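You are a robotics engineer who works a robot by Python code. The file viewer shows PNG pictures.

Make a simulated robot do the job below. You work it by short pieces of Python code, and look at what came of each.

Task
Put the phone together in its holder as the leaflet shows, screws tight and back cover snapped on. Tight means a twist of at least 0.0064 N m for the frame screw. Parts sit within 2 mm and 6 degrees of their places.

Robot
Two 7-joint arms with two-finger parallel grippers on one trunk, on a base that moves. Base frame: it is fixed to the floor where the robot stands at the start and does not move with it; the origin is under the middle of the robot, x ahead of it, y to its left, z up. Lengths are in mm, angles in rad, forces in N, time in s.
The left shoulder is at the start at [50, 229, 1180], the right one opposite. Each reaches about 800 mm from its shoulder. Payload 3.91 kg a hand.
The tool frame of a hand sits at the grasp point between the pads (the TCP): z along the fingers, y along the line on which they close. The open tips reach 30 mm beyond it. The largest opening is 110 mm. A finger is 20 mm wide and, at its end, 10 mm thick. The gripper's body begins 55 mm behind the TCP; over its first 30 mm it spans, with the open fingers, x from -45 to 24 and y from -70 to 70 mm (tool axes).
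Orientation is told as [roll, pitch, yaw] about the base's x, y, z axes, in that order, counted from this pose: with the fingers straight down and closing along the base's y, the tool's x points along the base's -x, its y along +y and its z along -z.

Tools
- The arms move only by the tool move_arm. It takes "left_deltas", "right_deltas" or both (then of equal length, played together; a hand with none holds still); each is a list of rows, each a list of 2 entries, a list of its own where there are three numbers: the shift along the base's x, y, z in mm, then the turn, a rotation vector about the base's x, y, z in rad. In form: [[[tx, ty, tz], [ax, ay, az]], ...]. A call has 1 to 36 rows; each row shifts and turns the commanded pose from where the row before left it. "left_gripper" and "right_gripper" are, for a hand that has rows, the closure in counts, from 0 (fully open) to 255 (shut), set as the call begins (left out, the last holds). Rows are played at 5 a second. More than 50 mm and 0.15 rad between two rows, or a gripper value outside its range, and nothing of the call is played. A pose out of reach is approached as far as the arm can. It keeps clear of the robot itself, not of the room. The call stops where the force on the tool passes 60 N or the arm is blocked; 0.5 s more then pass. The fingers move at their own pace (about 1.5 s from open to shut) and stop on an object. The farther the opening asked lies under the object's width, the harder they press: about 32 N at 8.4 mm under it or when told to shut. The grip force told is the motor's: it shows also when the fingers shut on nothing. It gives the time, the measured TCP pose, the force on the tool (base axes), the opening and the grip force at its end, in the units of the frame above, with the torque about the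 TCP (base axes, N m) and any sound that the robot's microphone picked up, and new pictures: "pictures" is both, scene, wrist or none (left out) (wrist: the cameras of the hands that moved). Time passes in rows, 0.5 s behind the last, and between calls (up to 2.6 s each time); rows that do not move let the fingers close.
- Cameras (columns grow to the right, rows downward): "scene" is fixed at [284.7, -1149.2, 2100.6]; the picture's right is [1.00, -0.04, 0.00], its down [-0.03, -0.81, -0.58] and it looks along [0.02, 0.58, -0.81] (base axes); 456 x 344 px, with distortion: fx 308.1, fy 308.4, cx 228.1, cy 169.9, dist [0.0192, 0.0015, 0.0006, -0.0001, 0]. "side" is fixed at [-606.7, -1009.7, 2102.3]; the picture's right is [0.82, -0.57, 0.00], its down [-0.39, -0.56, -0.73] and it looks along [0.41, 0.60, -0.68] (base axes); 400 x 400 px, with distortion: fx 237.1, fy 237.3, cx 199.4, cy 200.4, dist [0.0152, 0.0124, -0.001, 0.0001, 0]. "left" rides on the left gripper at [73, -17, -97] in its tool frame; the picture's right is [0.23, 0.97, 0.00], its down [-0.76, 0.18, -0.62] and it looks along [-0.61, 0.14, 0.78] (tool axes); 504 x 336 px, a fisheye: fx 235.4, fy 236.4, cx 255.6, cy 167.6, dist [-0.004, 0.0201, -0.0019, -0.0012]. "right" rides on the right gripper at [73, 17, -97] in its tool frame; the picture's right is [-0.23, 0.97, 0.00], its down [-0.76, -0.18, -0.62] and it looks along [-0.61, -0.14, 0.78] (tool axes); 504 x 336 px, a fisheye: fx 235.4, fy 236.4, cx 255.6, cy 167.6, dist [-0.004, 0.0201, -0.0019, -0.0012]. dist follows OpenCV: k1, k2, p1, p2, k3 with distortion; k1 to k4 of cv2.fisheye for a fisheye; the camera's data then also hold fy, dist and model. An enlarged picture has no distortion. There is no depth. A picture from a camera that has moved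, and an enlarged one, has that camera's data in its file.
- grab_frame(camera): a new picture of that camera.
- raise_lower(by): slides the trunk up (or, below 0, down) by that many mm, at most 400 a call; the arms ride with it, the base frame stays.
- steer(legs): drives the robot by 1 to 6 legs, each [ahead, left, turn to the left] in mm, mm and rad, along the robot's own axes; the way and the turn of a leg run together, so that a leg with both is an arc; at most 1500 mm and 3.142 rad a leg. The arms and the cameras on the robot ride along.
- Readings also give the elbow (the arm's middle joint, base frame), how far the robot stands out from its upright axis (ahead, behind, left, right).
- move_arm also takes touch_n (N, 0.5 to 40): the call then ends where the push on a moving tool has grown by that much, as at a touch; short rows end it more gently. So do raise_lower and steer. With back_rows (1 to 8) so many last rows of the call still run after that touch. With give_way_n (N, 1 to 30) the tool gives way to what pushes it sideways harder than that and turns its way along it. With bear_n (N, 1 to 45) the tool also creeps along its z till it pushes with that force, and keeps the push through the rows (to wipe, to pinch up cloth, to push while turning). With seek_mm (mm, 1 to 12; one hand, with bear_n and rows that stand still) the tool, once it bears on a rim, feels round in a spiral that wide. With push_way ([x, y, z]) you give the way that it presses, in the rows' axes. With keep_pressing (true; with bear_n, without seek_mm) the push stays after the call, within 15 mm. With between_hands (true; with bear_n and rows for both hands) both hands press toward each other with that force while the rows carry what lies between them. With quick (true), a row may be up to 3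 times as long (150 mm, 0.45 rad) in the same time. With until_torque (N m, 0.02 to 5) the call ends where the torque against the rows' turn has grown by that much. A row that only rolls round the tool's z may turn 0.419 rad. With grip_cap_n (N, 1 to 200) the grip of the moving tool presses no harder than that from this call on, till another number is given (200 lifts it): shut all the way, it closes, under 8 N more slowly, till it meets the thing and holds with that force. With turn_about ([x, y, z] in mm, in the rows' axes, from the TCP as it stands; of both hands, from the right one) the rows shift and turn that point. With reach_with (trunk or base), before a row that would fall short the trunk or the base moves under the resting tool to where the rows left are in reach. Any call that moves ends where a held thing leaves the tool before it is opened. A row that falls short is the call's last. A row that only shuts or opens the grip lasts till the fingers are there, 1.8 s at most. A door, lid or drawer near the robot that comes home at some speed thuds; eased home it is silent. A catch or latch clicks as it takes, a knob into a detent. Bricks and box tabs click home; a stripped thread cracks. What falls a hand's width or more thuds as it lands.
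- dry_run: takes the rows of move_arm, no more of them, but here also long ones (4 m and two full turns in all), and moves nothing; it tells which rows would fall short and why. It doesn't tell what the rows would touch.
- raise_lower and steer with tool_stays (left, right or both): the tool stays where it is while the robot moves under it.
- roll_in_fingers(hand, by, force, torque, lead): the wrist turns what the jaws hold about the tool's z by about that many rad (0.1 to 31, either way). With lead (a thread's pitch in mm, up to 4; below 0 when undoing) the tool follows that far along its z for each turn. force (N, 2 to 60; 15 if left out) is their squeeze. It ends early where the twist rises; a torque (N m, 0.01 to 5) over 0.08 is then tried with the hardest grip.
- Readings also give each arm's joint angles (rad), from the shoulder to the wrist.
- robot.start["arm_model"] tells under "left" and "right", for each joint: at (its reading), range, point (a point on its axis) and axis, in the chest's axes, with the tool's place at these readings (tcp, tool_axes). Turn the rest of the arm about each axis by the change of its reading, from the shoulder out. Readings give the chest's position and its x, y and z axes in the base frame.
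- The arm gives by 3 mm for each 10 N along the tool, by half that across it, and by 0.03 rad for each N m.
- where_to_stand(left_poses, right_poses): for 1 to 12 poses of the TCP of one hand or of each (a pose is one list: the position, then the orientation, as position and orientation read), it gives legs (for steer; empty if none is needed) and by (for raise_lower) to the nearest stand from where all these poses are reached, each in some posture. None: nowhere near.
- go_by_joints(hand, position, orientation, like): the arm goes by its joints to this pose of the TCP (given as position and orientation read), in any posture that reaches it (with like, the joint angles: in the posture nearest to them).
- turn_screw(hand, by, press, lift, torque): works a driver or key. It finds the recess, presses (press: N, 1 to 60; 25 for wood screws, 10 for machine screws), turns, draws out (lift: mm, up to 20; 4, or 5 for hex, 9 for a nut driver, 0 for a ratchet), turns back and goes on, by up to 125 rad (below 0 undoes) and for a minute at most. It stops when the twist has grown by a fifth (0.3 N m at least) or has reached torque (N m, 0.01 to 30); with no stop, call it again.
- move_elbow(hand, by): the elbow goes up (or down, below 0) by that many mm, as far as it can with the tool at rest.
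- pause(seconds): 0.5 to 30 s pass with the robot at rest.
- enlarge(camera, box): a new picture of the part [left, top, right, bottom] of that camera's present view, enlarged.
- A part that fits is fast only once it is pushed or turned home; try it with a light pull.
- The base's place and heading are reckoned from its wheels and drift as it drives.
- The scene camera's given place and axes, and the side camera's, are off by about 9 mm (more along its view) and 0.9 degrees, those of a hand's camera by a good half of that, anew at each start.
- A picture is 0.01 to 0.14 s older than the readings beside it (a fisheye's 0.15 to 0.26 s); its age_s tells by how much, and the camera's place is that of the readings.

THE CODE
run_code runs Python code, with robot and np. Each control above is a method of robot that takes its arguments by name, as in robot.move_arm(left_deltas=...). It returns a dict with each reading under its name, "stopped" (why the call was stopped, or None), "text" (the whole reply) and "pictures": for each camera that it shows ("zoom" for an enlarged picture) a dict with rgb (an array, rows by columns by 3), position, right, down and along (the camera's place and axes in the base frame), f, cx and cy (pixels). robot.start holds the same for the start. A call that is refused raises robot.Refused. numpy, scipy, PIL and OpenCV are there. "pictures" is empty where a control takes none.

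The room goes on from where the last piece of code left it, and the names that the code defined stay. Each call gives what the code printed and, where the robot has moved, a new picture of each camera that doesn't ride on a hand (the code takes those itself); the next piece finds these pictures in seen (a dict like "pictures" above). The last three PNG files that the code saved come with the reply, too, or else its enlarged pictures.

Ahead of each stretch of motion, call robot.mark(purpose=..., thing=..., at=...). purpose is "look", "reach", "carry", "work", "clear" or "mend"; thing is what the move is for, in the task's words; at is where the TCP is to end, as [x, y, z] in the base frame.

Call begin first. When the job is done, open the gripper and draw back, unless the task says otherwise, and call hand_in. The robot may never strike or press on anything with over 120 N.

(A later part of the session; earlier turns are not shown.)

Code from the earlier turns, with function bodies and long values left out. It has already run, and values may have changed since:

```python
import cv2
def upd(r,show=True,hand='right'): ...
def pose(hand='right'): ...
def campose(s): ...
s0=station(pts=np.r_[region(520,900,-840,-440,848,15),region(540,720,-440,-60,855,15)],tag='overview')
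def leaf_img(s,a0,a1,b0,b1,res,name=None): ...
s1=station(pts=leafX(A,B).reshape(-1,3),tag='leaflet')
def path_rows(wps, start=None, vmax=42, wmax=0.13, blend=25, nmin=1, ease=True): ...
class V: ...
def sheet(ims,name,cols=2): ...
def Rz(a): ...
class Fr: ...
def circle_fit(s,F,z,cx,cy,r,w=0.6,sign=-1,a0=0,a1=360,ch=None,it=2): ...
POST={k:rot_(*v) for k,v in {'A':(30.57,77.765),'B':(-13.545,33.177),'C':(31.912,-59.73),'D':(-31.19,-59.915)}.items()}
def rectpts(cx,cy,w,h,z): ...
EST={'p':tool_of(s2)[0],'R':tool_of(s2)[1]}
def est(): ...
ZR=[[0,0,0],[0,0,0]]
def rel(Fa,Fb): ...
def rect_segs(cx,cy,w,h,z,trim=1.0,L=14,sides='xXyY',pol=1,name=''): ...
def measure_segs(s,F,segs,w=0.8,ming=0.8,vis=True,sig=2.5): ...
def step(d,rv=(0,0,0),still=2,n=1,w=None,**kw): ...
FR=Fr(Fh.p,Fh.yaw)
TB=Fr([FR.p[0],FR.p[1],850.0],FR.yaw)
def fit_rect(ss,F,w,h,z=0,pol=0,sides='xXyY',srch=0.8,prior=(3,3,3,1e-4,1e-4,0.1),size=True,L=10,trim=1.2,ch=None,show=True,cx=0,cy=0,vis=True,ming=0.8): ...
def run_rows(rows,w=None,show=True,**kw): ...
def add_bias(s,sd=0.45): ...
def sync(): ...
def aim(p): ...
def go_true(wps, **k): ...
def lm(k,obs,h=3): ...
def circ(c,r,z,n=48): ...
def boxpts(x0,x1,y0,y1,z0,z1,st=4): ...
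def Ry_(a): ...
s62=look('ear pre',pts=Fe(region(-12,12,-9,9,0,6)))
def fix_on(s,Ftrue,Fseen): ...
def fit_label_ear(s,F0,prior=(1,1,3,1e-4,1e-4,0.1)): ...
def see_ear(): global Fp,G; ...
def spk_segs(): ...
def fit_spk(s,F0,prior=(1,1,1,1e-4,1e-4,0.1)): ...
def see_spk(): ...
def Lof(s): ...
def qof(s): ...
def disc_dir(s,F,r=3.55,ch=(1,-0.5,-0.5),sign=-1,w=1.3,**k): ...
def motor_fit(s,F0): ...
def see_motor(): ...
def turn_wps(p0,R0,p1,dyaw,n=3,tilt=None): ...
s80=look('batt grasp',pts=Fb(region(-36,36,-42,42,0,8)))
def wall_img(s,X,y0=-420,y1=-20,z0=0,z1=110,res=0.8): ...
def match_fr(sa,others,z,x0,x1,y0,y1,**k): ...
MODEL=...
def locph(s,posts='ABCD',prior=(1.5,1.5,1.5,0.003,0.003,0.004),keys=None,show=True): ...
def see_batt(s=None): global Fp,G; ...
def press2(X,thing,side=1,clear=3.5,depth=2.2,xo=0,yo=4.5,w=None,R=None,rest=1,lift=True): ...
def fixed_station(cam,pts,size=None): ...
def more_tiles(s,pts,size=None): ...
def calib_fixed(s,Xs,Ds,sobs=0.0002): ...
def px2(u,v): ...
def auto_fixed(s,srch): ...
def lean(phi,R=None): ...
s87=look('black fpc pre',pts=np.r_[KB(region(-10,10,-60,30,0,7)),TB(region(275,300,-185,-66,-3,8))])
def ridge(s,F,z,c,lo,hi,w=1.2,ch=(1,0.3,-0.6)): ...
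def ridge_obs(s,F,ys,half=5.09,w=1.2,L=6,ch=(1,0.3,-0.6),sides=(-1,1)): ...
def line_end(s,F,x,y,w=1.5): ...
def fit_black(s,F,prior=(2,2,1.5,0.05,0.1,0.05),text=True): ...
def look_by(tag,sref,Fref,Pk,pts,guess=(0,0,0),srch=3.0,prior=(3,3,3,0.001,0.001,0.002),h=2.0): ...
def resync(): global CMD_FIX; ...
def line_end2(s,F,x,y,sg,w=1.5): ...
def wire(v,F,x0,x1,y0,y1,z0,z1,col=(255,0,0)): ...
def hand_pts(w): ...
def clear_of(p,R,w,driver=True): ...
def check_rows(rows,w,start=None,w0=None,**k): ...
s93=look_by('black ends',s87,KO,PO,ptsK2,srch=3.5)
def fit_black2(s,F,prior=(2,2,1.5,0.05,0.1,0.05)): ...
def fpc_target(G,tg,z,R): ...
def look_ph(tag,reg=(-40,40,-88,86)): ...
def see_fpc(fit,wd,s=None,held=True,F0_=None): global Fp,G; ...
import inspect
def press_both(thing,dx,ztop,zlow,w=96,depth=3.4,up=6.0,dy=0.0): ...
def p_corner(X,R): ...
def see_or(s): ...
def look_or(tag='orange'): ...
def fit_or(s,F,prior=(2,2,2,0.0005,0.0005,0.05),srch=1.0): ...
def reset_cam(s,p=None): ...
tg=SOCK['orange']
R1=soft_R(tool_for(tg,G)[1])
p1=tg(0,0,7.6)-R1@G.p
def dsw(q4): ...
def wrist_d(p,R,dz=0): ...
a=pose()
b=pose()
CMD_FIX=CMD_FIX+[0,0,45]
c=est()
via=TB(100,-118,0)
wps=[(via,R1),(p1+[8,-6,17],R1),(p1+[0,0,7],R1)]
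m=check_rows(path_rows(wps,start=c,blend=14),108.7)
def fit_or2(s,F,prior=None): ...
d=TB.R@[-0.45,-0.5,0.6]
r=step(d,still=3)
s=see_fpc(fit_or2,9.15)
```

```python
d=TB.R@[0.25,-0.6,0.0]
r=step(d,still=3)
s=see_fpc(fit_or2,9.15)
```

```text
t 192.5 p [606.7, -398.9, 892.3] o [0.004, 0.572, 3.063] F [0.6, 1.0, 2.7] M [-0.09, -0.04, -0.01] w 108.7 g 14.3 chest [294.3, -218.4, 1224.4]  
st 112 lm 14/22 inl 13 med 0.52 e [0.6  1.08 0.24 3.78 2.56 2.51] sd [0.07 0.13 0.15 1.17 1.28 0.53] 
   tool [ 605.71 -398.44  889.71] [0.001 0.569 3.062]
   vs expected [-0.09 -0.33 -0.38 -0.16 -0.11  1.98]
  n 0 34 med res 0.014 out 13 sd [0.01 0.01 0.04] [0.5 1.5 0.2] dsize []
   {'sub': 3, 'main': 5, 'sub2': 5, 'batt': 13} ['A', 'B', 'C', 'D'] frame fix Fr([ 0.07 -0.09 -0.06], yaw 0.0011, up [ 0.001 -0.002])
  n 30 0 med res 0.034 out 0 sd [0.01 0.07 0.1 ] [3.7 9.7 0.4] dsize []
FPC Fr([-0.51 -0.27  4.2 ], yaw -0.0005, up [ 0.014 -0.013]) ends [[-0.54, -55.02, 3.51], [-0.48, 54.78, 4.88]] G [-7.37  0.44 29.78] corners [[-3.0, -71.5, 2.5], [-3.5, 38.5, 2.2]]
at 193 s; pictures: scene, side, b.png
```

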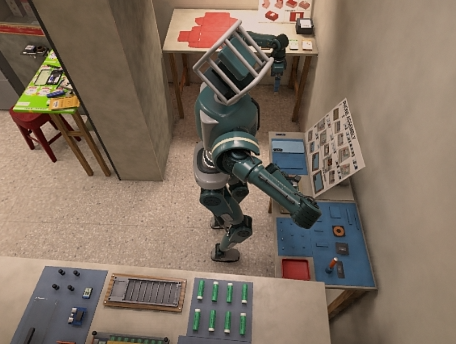

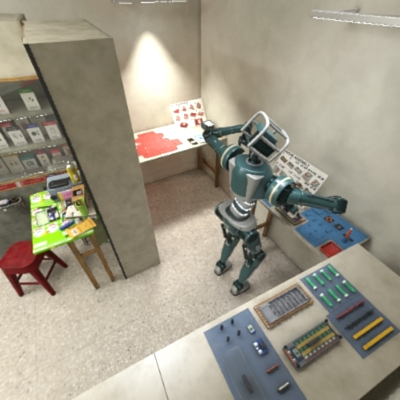

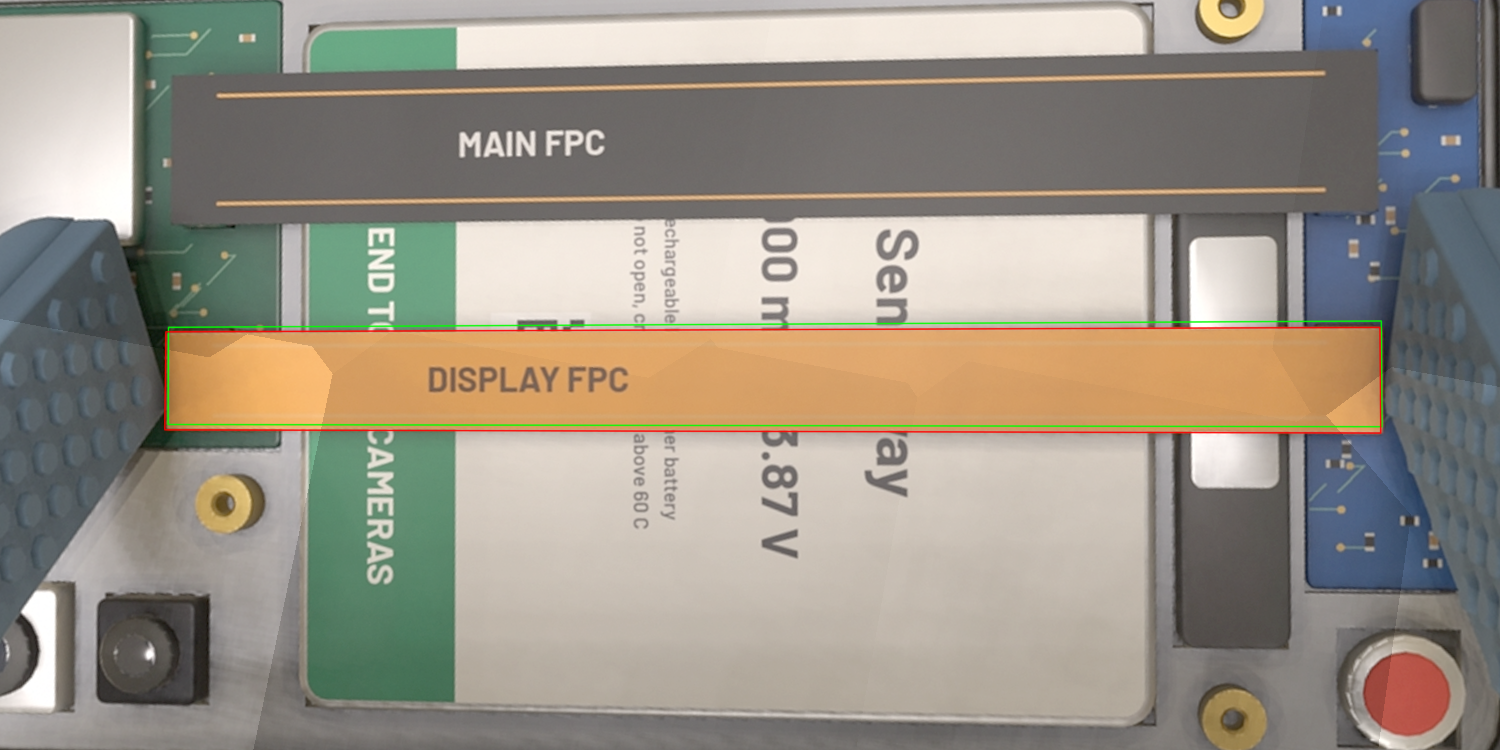

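```python
robot.mark(purpose='clear',thing='orange DISPLAY cable',at=EST['p'].round(1).tolist())
r=run_rows([ZR,ZR],w=110)
if r['right_grip_force']<2: s=see_fpc(fit_or2,9.15,held=False,F0_=Fr(tg(-0.5,-0.2,3.4),tg.yaw))
```

```text
t 193.1 p [606.5, -398.9, 892.7] o [-0.001, 0.572, 3.059] F [-0.3, 1.4, 1.1] M [-0.08, 0.0, 0.04] w 110.0 g 0.0 chest [294.3, -218.4, 1224.4]  
st 113 lm 14/23 inl 13 med 0.41 e [ 2.35  1.16 -0.59  2.07  3.04  2.72] sd [0.07 0.13 0.15 1.16 1.28 0.53] 
   tool [ 605.49 -398.41  890.09] [-0.004  0.569  3.06 ]
   vs expected [-0.14 -0.16  0.29  6.77 -0.1   1.72]
  n 0 36 med res 0.017 out 14 sd [0.01 0.01 0.04] [0.5 1.5 0.2] dsize []
   {'sub': 3, 'main': 6, 'sub2': 5, 'batt': 14} ['A', 'B', 'C', 'D'] frame fix Fr([ 0.02 -0.09 -0.05], yaw 0.0010, up [ 0.001 -0.002])
  n 30 0 med res 0.047 out 0 sd [0.01 0.07 0.1 ] [3.7 9.7 0.4] dsize []
FPC Fr([-0.56  0.22  3.48], yaw -0.0011, up [ 0.004 -0.008]) ends [[-0.62, -54.52, 3.05], [-0.5, 55.27, 3.91]] G [-7.37  0.44 29.78] corners [[-3.2, -71.4, 2.6], [-3.7, 38.6, 2.8]]
at 193 s; pictures: scene, side, b.png
```

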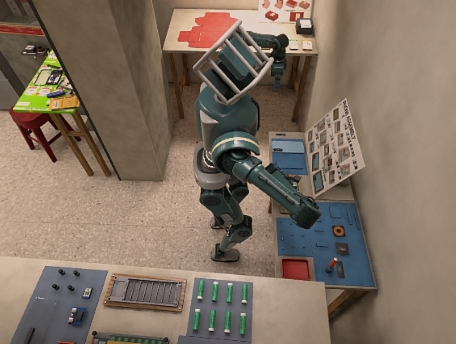

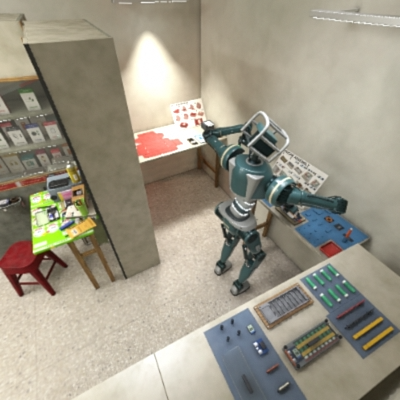

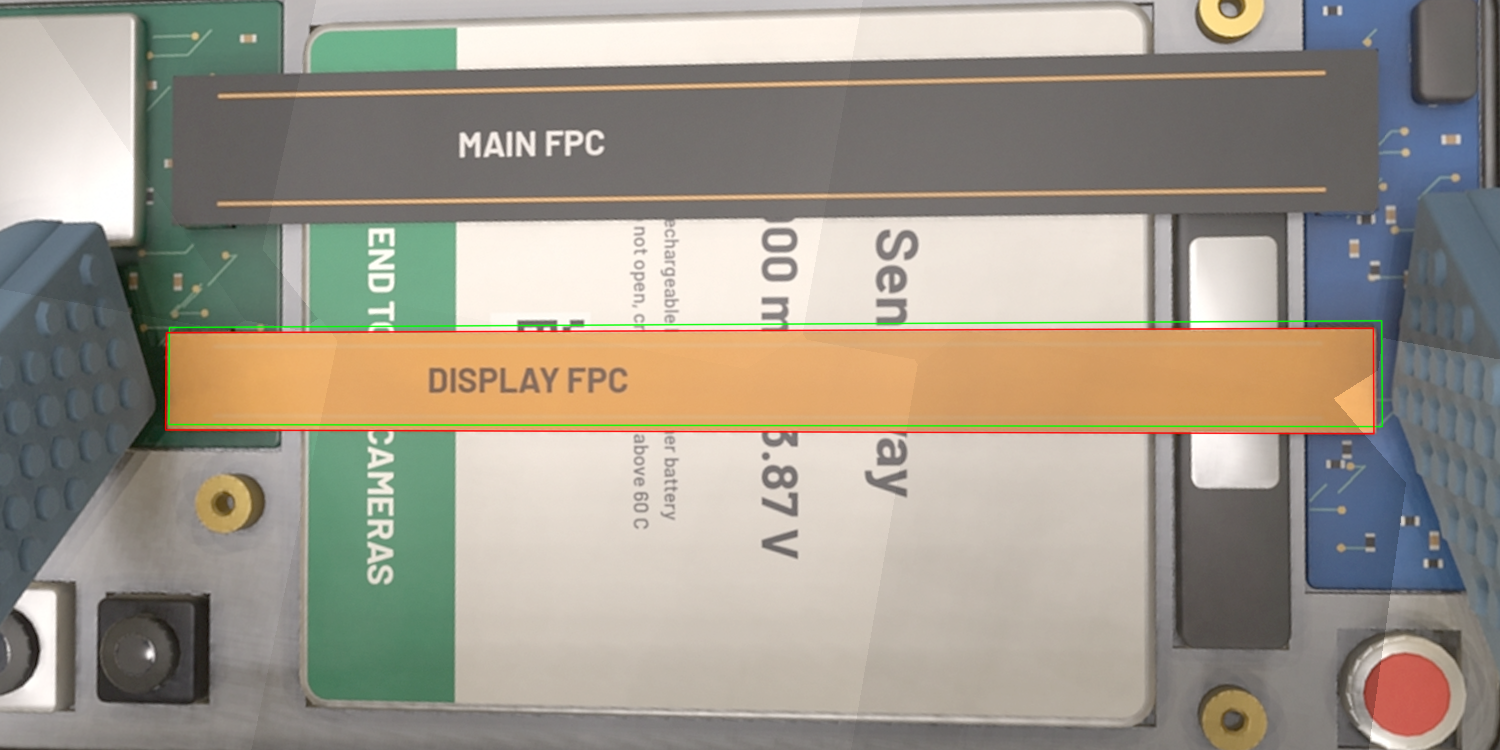

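```python
add_bias(s);sync()
r=press_both('orange DISPLAY cable plugs',1.8,2.9,2.3,up=5.0,depth=3.6)
```

```text
t 193.9 p [605.3, -398.2, 894.6] o [-0.005, 0.571, 3.056] F [0.6, 0.8, 0.1] M [-0.03, -0.01, -0.05] w 110.1 g 0.0 chest [294.7, -219.0, 1225.9]  
t 195.1 p [608.9, -397.7, 891.3] o [-0.002, 0.581, 3.058] F [0.6, -0.1, 9.4] M [-0.04, -0.1, 0.04] w 96.0 g 0.1 chest [294.4, -218.7, 1225.8]  ['heard: snap']
at 195 s; pictures: scene, side
```

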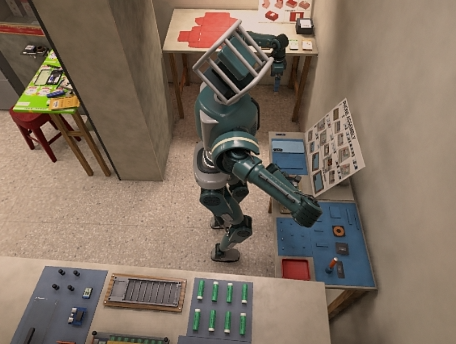

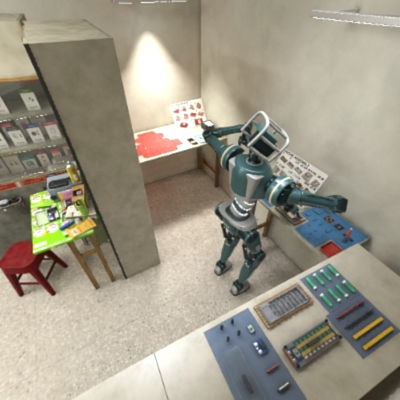

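```python
s=see_fpc(fit_or2,9.15,held=False,F0_=Fr(tg(-0.5,0.1,3.4),tg.yaw));sFP=s
# panel boxes in leaflet coords
def pb(u0,u1,v0,v1): return (u0*0.3,u1*0.3,335-v1*0.3,335-v0*0.3)
i9=leaf_img(s1,*pb(755,1035,600,830),0.07);i10=leaf_img(s1,*pb(1030,1310,600,830),0.07)
sheet([i9,i10],'a.png',cols=1)
i11=leaf_img(s1,*pb(-75,210,890,1120),0.07);i12=leaf_img(s1,*pb(205,490,890,1120),0.07);sheet([i11,i12],'c.png',cols=1)
print(len(s1['tiles']),[(t['rgb'].shape,round(t['f'])) for t in s1['tiles']][:40])
```

```text
st 114 lm 15/26 inl 14 med 0.53 e [ 2.73 -0.17 -0.28  3.75  3.8   1.32] sd [0.07 0.11 0.14 1.12 1.24 0.46] 
   tool [ 608.96 -398.74  890.4 ] [-0.005  0.578  3.058]
   vs expected [ 1.52  0.08  3.77  2.04 -7.85 -0.71]
  n 0 27 med res 0.023 out 6 sd [0.01 0.01 0.04] [0.6 1.6 0.3] dsize []
   {'sub': 1, 'main': 2, 'sub2': 2, 'batt': 14} ['A', 'B', 'C', 'D'] frame fix Fr([-0.12 -0.04  0.12], yaw 0.0024, up [0.001 0.001])
  n 29 0 med res 0.022 out 0 sd [0.01 0.07 0.12] [ 3.7 10.   0.3] dsize []
FPC Fr([-0.27 -0.8   3.1 ], yaw -0.0030, up [ 0.003 -0.003]) ends [[-0.43, -55.54, 2.97], [-0.1, 54.25, 3.24]] G [-7.37  0.44 29.78] corners [[0.6, -71.5, 2.6], [0.3, 38.5, 3.2]]
20 [((504, 504, 3), 904), ((504, 504, 3), 986), ((504, 504, 3), 773), ((504, 504, 3), 293), ((504, 504, 3), 1244), ((504, 504, 3), 1296), ((504, 504, 3), 1273), ((504, 504, 3), 935), ((504, 504, 3), 540), ((504, 504, 3), 1322), ((504, 504, 3), 1341), ((504, 504, 3), 1166), ((504, 504, 3), 763), ((504, 504, 3), 1195), ((504, 504, 3), 1139), ((504, 504, 3), 522), ((504, 504, 3), 298), ((504, 504, 3), 241), ((504, 504, 3), 558), ((504, 504, 3), 791)]
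at 195 s; pictures: b.png, a.png, c.png
```

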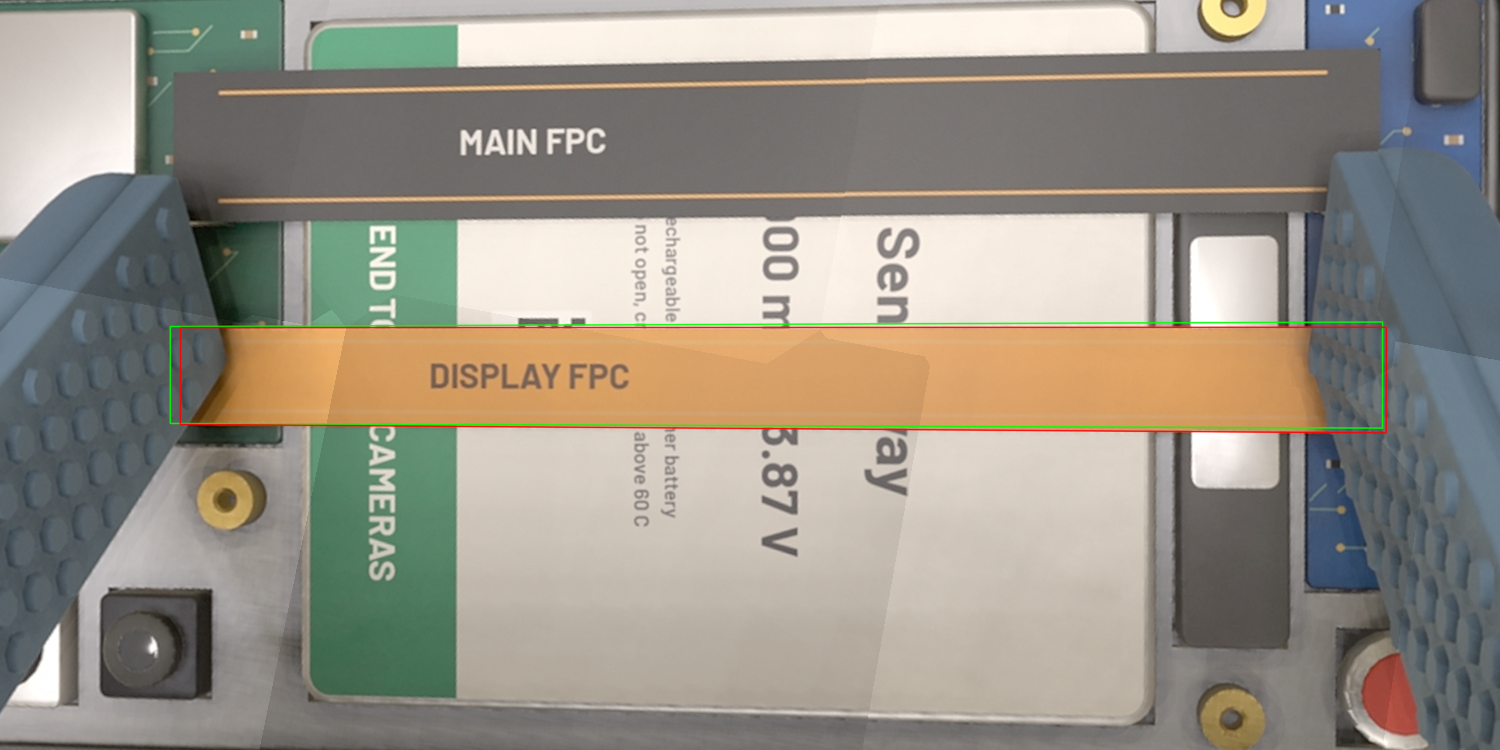

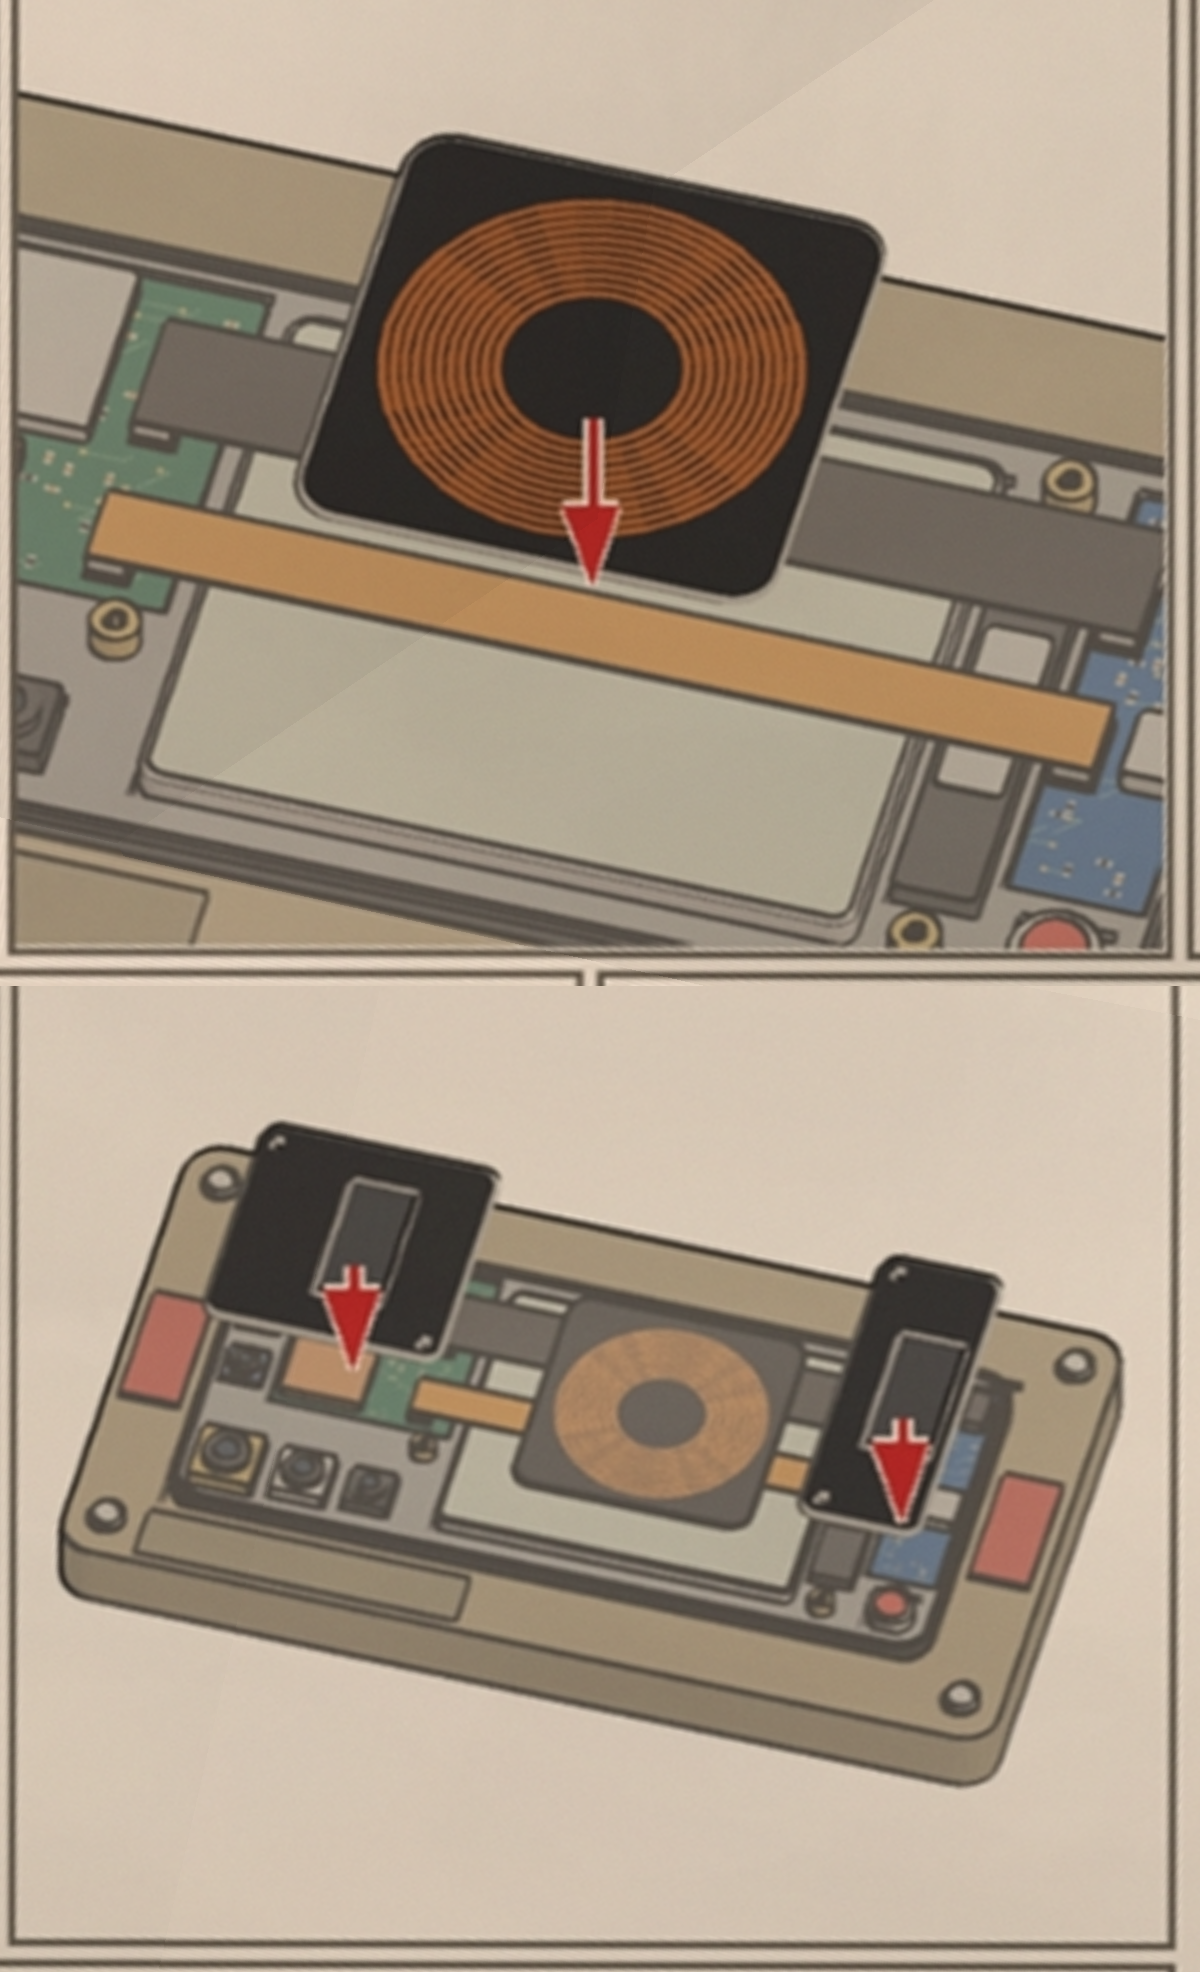

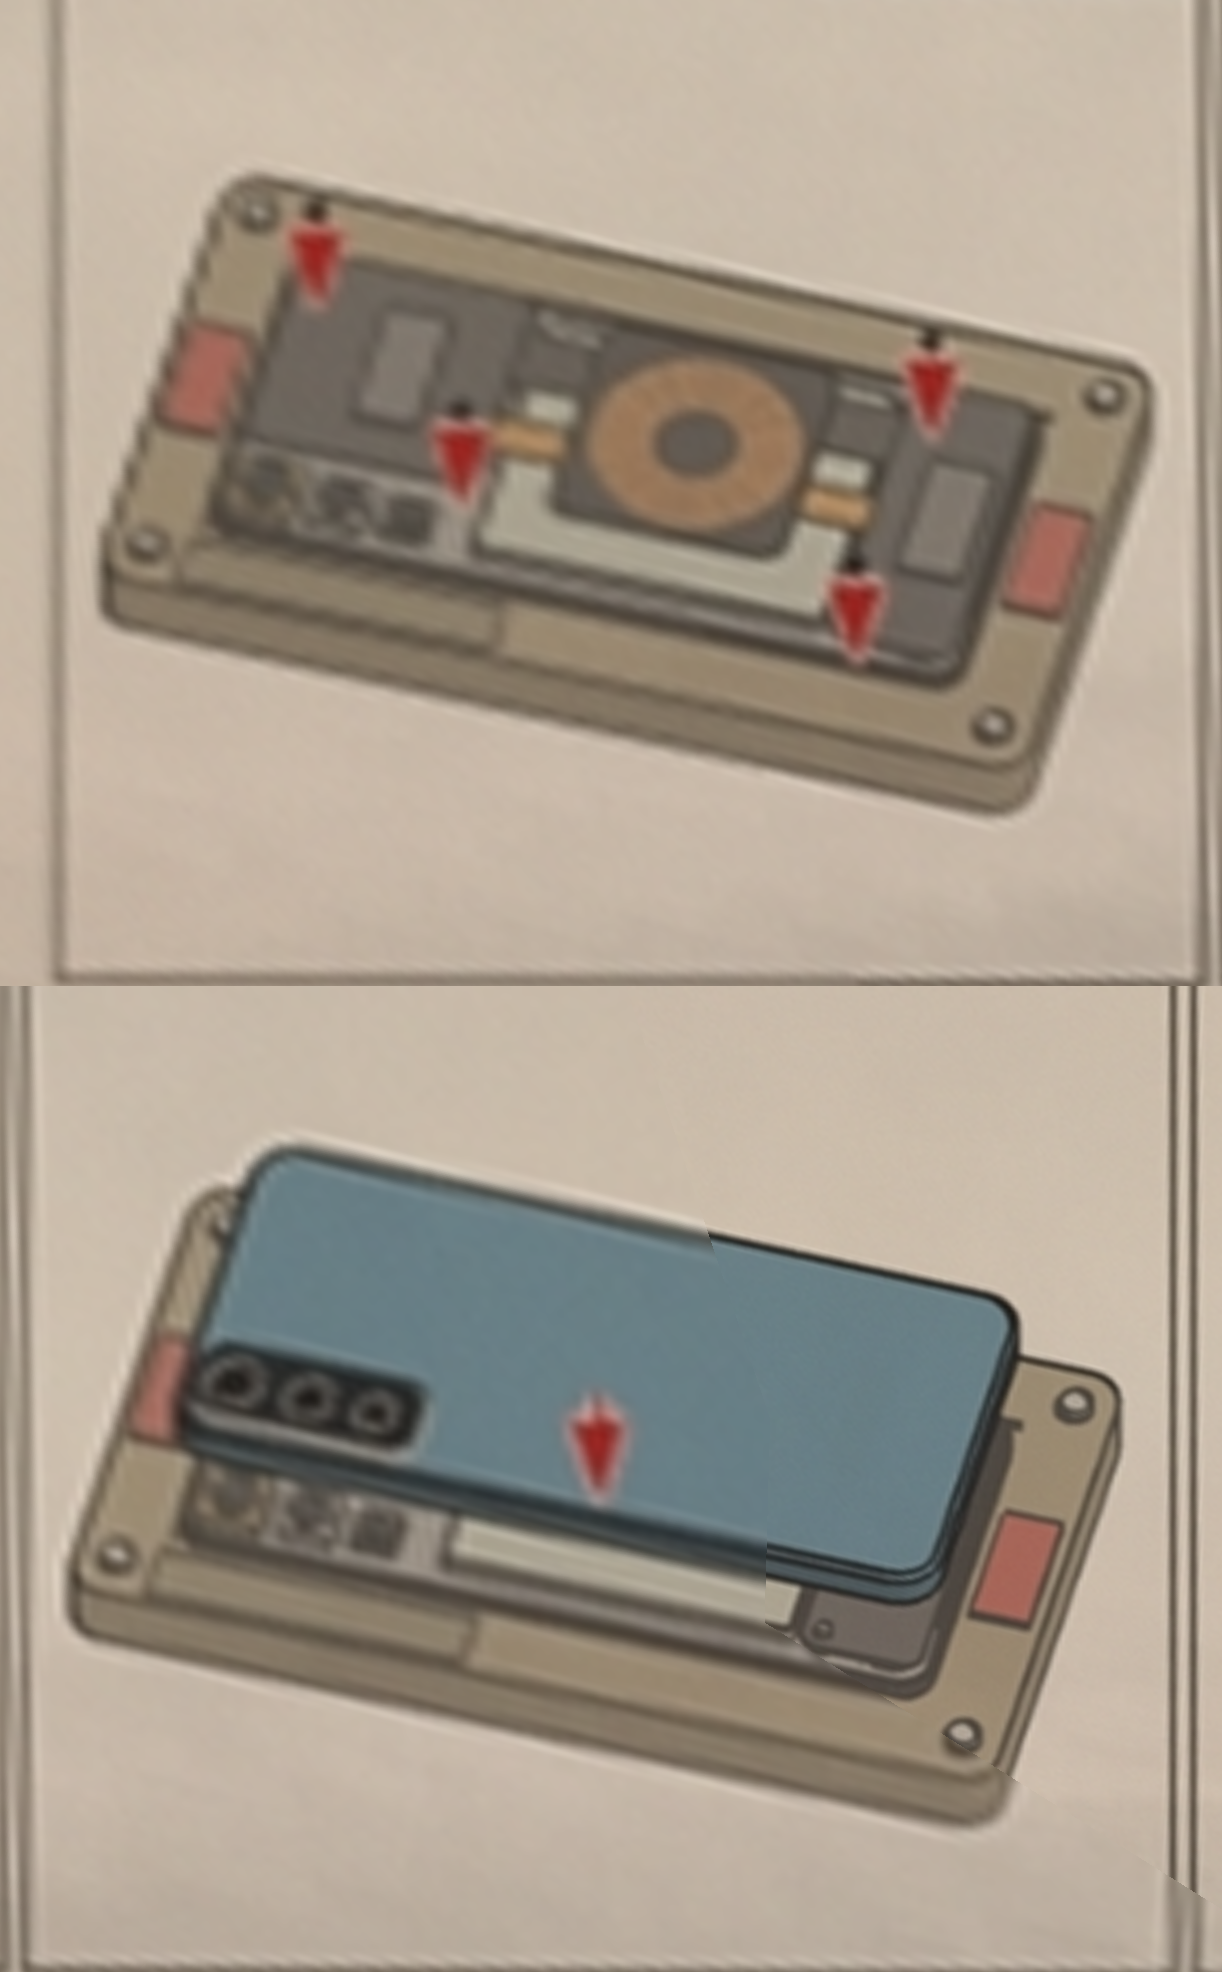

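```python
g9=cv2.cvtColor(i9,cv2.COLOR_RGB2GRAY).astype(np.float32);g10=cv2.cvtColor(i10,cv2.COLOR_RGB2GRAY).astype(np.float32)
def ring_centre(im,u,v,r,ch=lambda a:a[...,0]-a[...,2]):
    a=ch(im[int(v-r):int(v+r),int(u-r):int(u+r)].astype(np.float32));a=cv2.GaussianBlur(a,(0,0),1.0)
    return a
src=np.array([POST['B'],POST['C'],POST['D'],[-1.05+4.6,38.2],[-1.05-4.6,38.2],[-1.05+4.6,-71.6],[-1.05-4.6,-71.6],[20.2+7.05,38.2],[20.2-7.05,38.2]])
dst=np.array([[116,620],[1070,481],[915,931],[107,490],[87,555],[1113,706],[1093,768],[166,320],[134,418]],float)
A9=np.linalg.lstsq(np.c_[src,np.ones(len(src))],dst,rcond=None)[0];print(A9.round(3),(np.c_[src,np.ones(len(src))]@A9-dst).round(1).tolist())
# register panel 10 on panel 9 by patches
b10=lambda g,s_:cv2.GaussianBlur(g,(0,0),s_)
k=0.498;g9s=cv2.resize(b10(g9,3.0),None,fx=k,fy=k,interpolation=cv2.INTER_AREA)
prs=[]
for (u,v) in[(116,625),(915,900),(160,770),(850,900),(945,880),(1060,860),(120,540),(45,730),(300,860),(560,880)]:
    h=20;t=g9s[int(v*k)-h:int(v*k)+h,max(int(u*k)-h,0):int(u*k)+h]
    u0=int(424+(u-116)*k);v0=int(1447-986+(v-620)*k);w_=g10[v0-h-10:v0+h+10,u0-h-10:u0+h+10]
    m=cv2.matchTemplate(w_,t,cv2.TM_CCOEFF_NORMED);j,i=np.unravel_index(m.argmax(),m.shape)
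    prs.append((int(u*k),int(v*k),u0-10+i,v0-10+j,m.max()))
for p in prs: print(p[:2],p[2]-p[0],p[3]-p[1],round(p[4],2))
# coil ring in panel 10
a=i10.astype(float);o=cv2.GaussianBlur(a[...,0]-a[...,2],(0,0),1.5);o=(o>np.mean([o[427,661],o[427,590]])).astype(np.uint8);o[:325]=0;o[530:]=0;o[:,:540]=0;o[:,772:]=0
cs,hh=cv2.findContours(o,cv2.RETR_CCOMP,cv2.CHAIN_APPROX_NONE);print([np.round(np.r_[cv2.fitEllipse(c_)[0],cv2.fitEllipse(c_)[1]],1).tolist() for c_ in cs if len(c_)>100])
print(MODEL['batt'][1],rel(FR,MODEL['batt'][1]))
```

```text
[[  2.435  -7.19 ]
 [ -9.156  -1.957]
 [449.934 589.432]] [[-0.1, -0.2], [-0.1, 0.3], [0.3, -0.6], [1.8, -0.9], [-0.6, 0.3], [1.1, -1.9], [-1.3, 2.2], [0.6, -1.3], [-1.8, 2.1]]
(57, 311) 366 148 0.85
(455, 448) 365 148 0.82
(79, 383) 367 147 0.93
(423, 448) 365 147 0.95
(470, 438) 365 148 0.81
(527, 428) 366 148 0.88
(59, 268) 367 147 0.95
(22, 363) 366 149 0.67
(149, 428) 356 145 0.95
(278, 438) 357 145 0.92
[[661.1, 427.1, 167.0, 213.1], [661.1, 427.3, 71.9, 89.4]]
Fr([ 617.45 -396.4   860.38], yaw -0.0851, up [0.003 0.   ]) Fr([  0.21 -13.63   3.83], yaw 0.0005, up [0.003 0.001])
at 195 s; pictures: none, as the robot has not moved
```

```python
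CO=Fr(TB(196,-181,-1),TB.yaw)
sheet([V(q,CO(0,0,0),(42,36),750,gain=1.4,up=TB.R[:,0]).line(CO(rectpts(0,0,52,52,0))) for q in(s62,s80,s87,s93)],'a.png')
sheet([V(s62,TB(196,-262,0),(45,40),750,gain=1.8,up=TB.R[:,0]),V(s62,TB(174,-350,-8),(50,40),750,gain=1.8,up=TB.R[:,0]),V(s80,TB(196,-262,0),(45,40),750,gain=1.8,up=TB.R[:,0]),V(s0,TB(174,-310,-8),(90,70),750,gain=1.8,up=TB.R[:,0])],'c.png')
print([(q['id'],TB.inv(campose(q)[0]).round()) for q in(s62,s80,s87,s93)])
```

```text
[(62, array([ 126., -320.,  152.])), (80, array([ 178., -163.,  133.])), (87, array([ 225., -180.,  131.])), (93, array([ 276., -126.,  156.]))]
at 195 s; pictures: a.png, c.png
```

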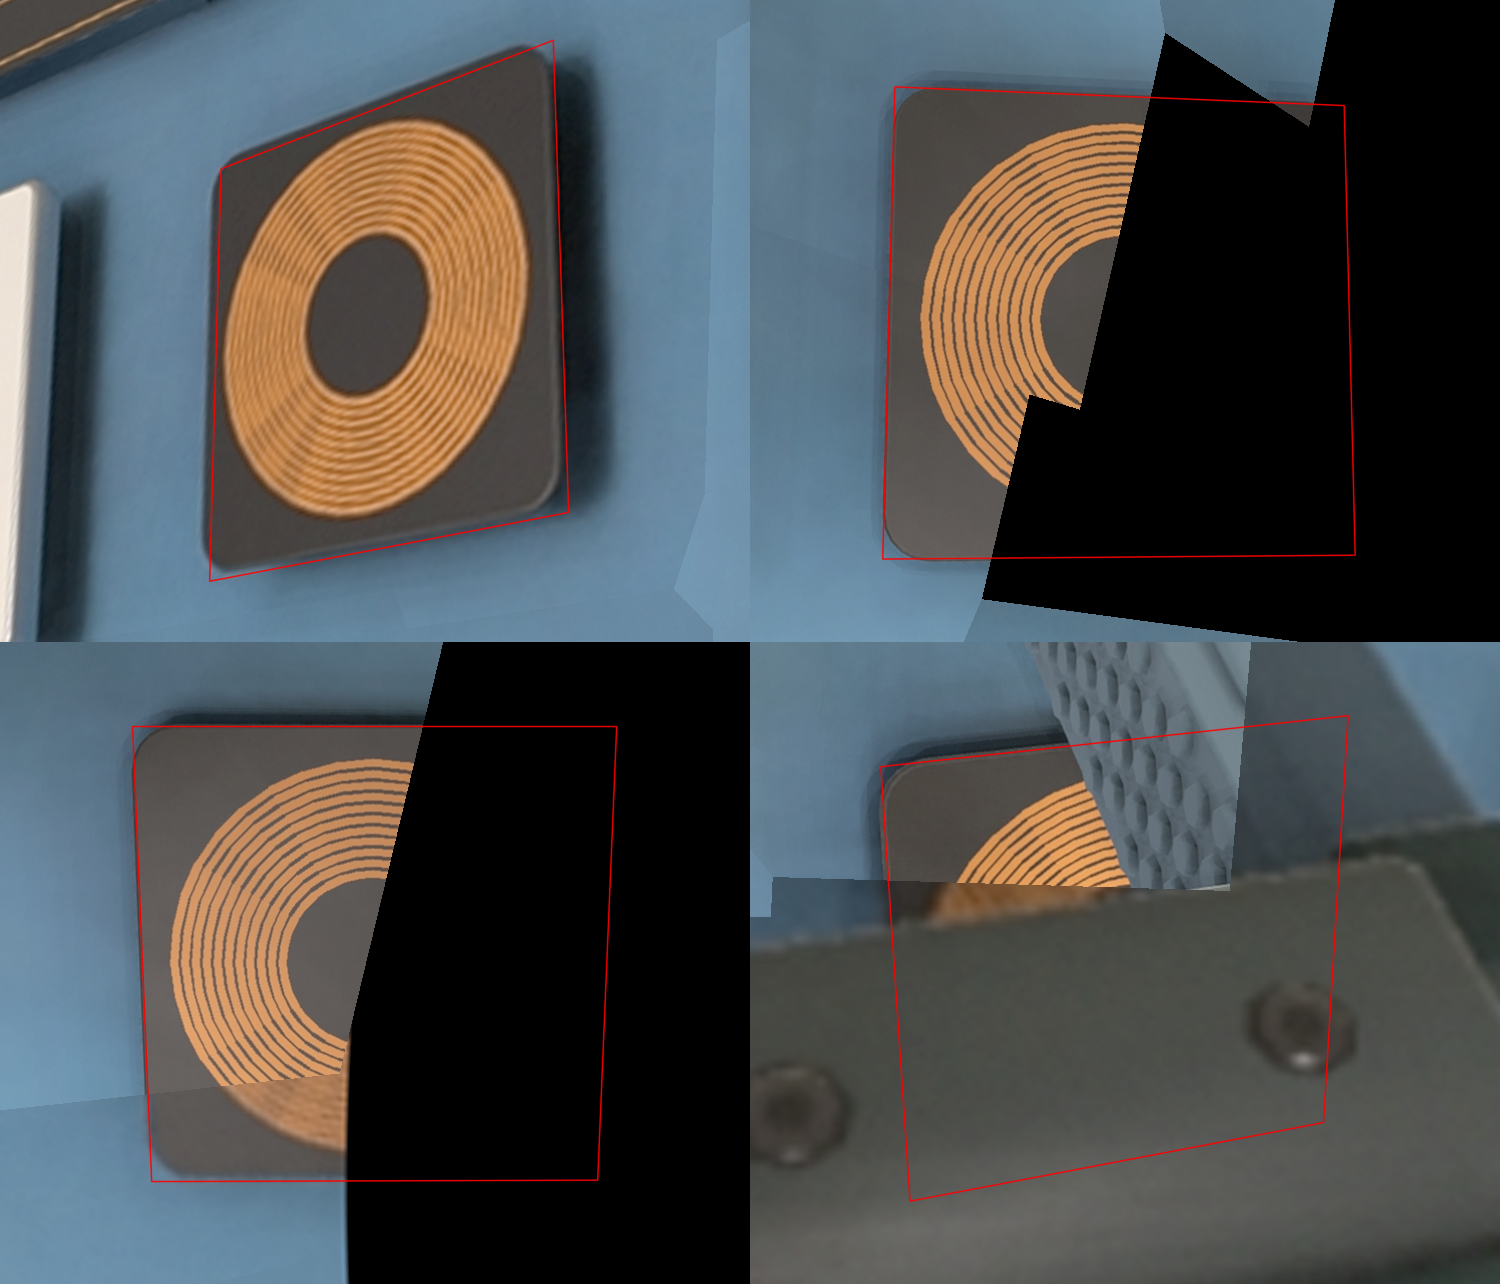

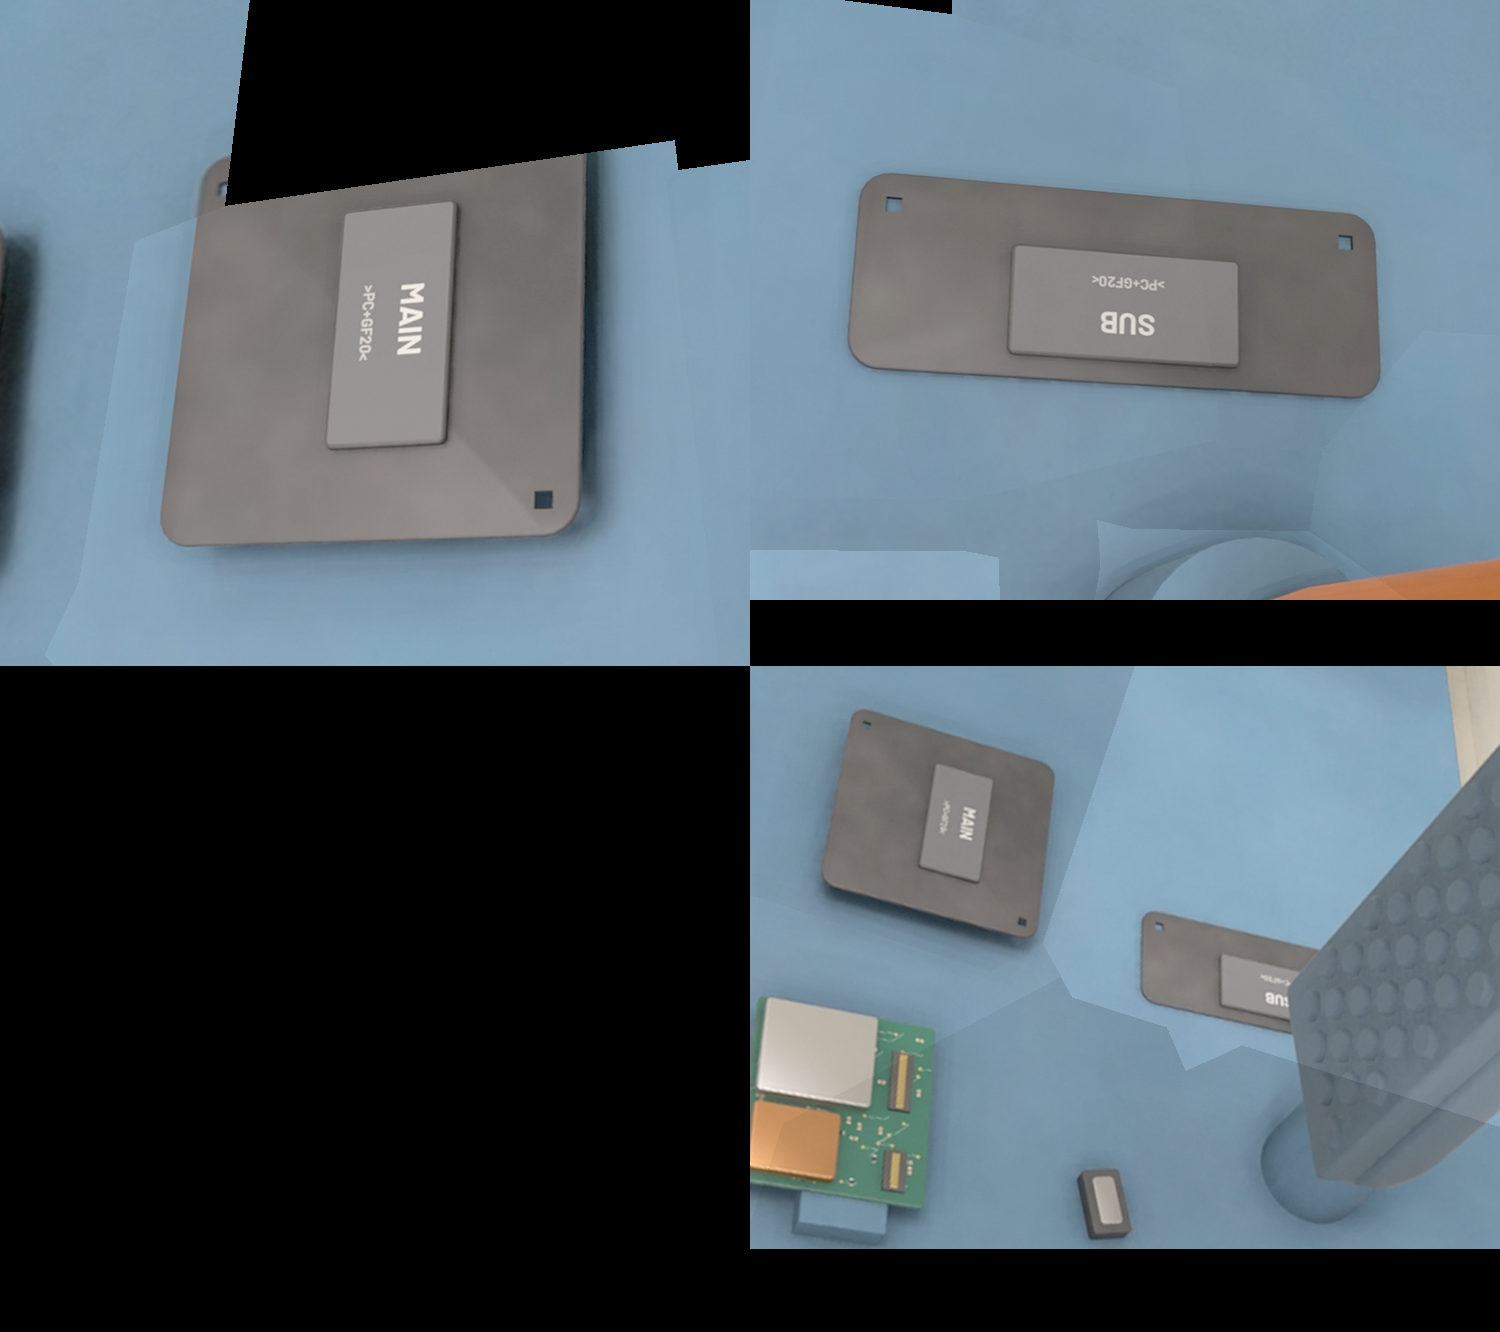

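```python
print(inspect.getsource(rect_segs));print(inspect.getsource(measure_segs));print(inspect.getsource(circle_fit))
CO,cw,ch_=fit_rect([s62,s80,s87],CO,52,52,0,srch=1.6,prior=(3,3,3,1e-4,1e-4,0.1),size=True,trim=5,ch=(-0.5,0.3,1),L=8)
print(rel(TB,CO),cw,ch_)
sheet([V(q,CO(0,0,0),(42,36),750,gain=1.4,up=TB.R[:,0]).line(CO(rectpts(0,0,cw,ch_,0))).line(CO(circ(0,0,22.7,0))).line(CO(circ(0,0,9.4,0))) for q in(s62,s80,s87)]+[V(s62,CO(-20,-24,0),(10,8),750,gain=2,up=TB.R[:,0]).line(CO(rectpts(0,0,cw,ch_,0))).line(CO(rectpts(0,0,cw,ch_,-1)),(0,255,0))],'a.png')
```

```text
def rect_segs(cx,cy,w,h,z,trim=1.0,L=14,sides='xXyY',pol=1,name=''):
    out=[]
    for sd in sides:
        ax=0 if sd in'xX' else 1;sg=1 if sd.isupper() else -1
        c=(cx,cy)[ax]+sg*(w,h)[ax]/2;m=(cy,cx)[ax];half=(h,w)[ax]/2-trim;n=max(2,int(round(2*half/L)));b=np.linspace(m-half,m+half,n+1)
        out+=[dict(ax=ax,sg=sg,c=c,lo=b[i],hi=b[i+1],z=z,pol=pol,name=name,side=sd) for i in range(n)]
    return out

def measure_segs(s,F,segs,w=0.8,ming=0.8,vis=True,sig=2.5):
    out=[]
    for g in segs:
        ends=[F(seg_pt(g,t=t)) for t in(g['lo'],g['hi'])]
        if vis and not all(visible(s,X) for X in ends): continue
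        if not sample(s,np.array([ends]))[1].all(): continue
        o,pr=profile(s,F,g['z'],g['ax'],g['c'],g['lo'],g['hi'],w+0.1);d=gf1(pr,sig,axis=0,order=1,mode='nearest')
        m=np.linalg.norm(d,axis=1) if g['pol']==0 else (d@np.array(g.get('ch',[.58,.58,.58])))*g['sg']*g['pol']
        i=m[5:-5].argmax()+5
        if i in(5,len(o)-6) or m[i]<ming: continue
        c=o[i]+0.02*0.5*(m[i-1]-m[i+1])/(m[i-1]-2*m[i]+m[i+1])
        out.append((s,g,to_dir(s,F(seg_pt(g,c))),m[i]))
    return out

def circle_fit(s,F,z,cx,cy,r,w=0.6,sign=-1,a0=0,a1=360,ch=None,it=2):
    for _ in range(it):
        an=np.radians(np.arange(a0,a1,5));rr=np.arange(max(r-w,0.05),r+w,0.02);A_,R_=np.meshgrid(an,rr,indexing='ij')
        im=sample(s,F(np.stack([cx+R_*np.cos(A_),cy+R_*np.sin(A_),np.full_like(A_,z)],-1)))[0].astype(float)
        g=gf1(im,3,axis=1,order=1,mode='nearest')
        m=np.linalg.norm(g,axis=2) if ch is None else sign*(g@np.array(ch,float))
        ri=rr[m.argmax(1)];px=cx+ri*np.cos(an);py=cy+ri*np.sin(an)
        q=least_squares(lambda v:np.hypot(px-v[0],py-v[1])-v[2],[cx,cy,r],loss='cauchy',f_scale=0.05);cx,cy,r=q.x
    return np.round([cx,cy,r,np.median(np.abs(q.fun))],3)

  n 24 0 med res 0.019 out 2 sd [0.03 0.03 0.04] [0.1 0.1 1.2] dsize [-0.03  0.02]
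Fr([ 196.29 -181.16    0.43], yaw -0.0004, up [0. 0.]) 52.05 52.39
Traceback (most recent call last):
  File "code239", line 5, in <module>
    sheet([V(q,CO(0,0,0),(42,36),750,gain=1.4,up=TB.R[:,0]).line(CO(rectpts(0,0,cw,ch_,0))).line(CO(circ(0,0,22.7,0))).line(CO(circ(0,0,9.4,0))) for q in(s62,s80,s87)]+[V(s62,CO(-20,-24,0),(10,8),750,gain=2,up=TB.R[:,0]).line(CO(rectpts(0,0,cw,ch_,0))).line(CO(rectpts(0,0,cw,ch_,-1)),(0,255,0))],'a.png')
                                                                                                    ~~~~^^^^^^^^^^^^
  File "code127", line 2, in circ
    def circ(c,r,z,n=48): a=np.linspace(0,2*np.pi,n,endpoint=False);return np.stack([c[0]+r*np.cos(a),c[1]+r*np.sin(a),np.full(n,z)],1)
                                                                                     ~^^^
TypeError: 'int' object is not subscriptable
at 195 s; pictures: none, as the robot has not moved
```

```python
for q in(s62,s80,s87): print(q['id'],circle_fit(q,CO,0,0,0,22.7,w=1.2,ch=(1,0,-1),sign=-1,a0=0 if q is s62 else 20,a1=360 if q is s62 else 120),circle_fit(q,CO,0,0,0,9.4,w=1.0,ch=(1,0,-1),sign=1,a0=0 if q is s62 else 20,a1=360 if q is s62 else 120))
sheet([V(q,CO(0,0,0),(42,36),750,gain=1.4,up=TB.R[:,0]).line(CO(rectpts(0,0,cw,ch_,0))).line(CO(circ((0,0),22.7,0))).line(CO(circ((0,0),9.4,0))) for q in(s62,s80,s87)]+[V(s62,CO(-20,-24,0),(10,8),750,gain=2,up=TB.R[:,0]).line(CO(rectpts(0,0,cw,ch_,0))).line(CO(rectpts(0,0,cw,ch_,-1)),(0,255,0))],'a.png')
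```

```text
62 [ 0.081  0.357 22.729  0.147] [0.179 0.312 9.304 0.095]
80 [-0.455  0.071 22.555  0.032] [-0.448  0.152  9.526  0.014]
87 [-0.004  0.495 22.255  0.03 ] [0.003 0.441 9.447 0.018]
at 195 s; pictures: a.png
```

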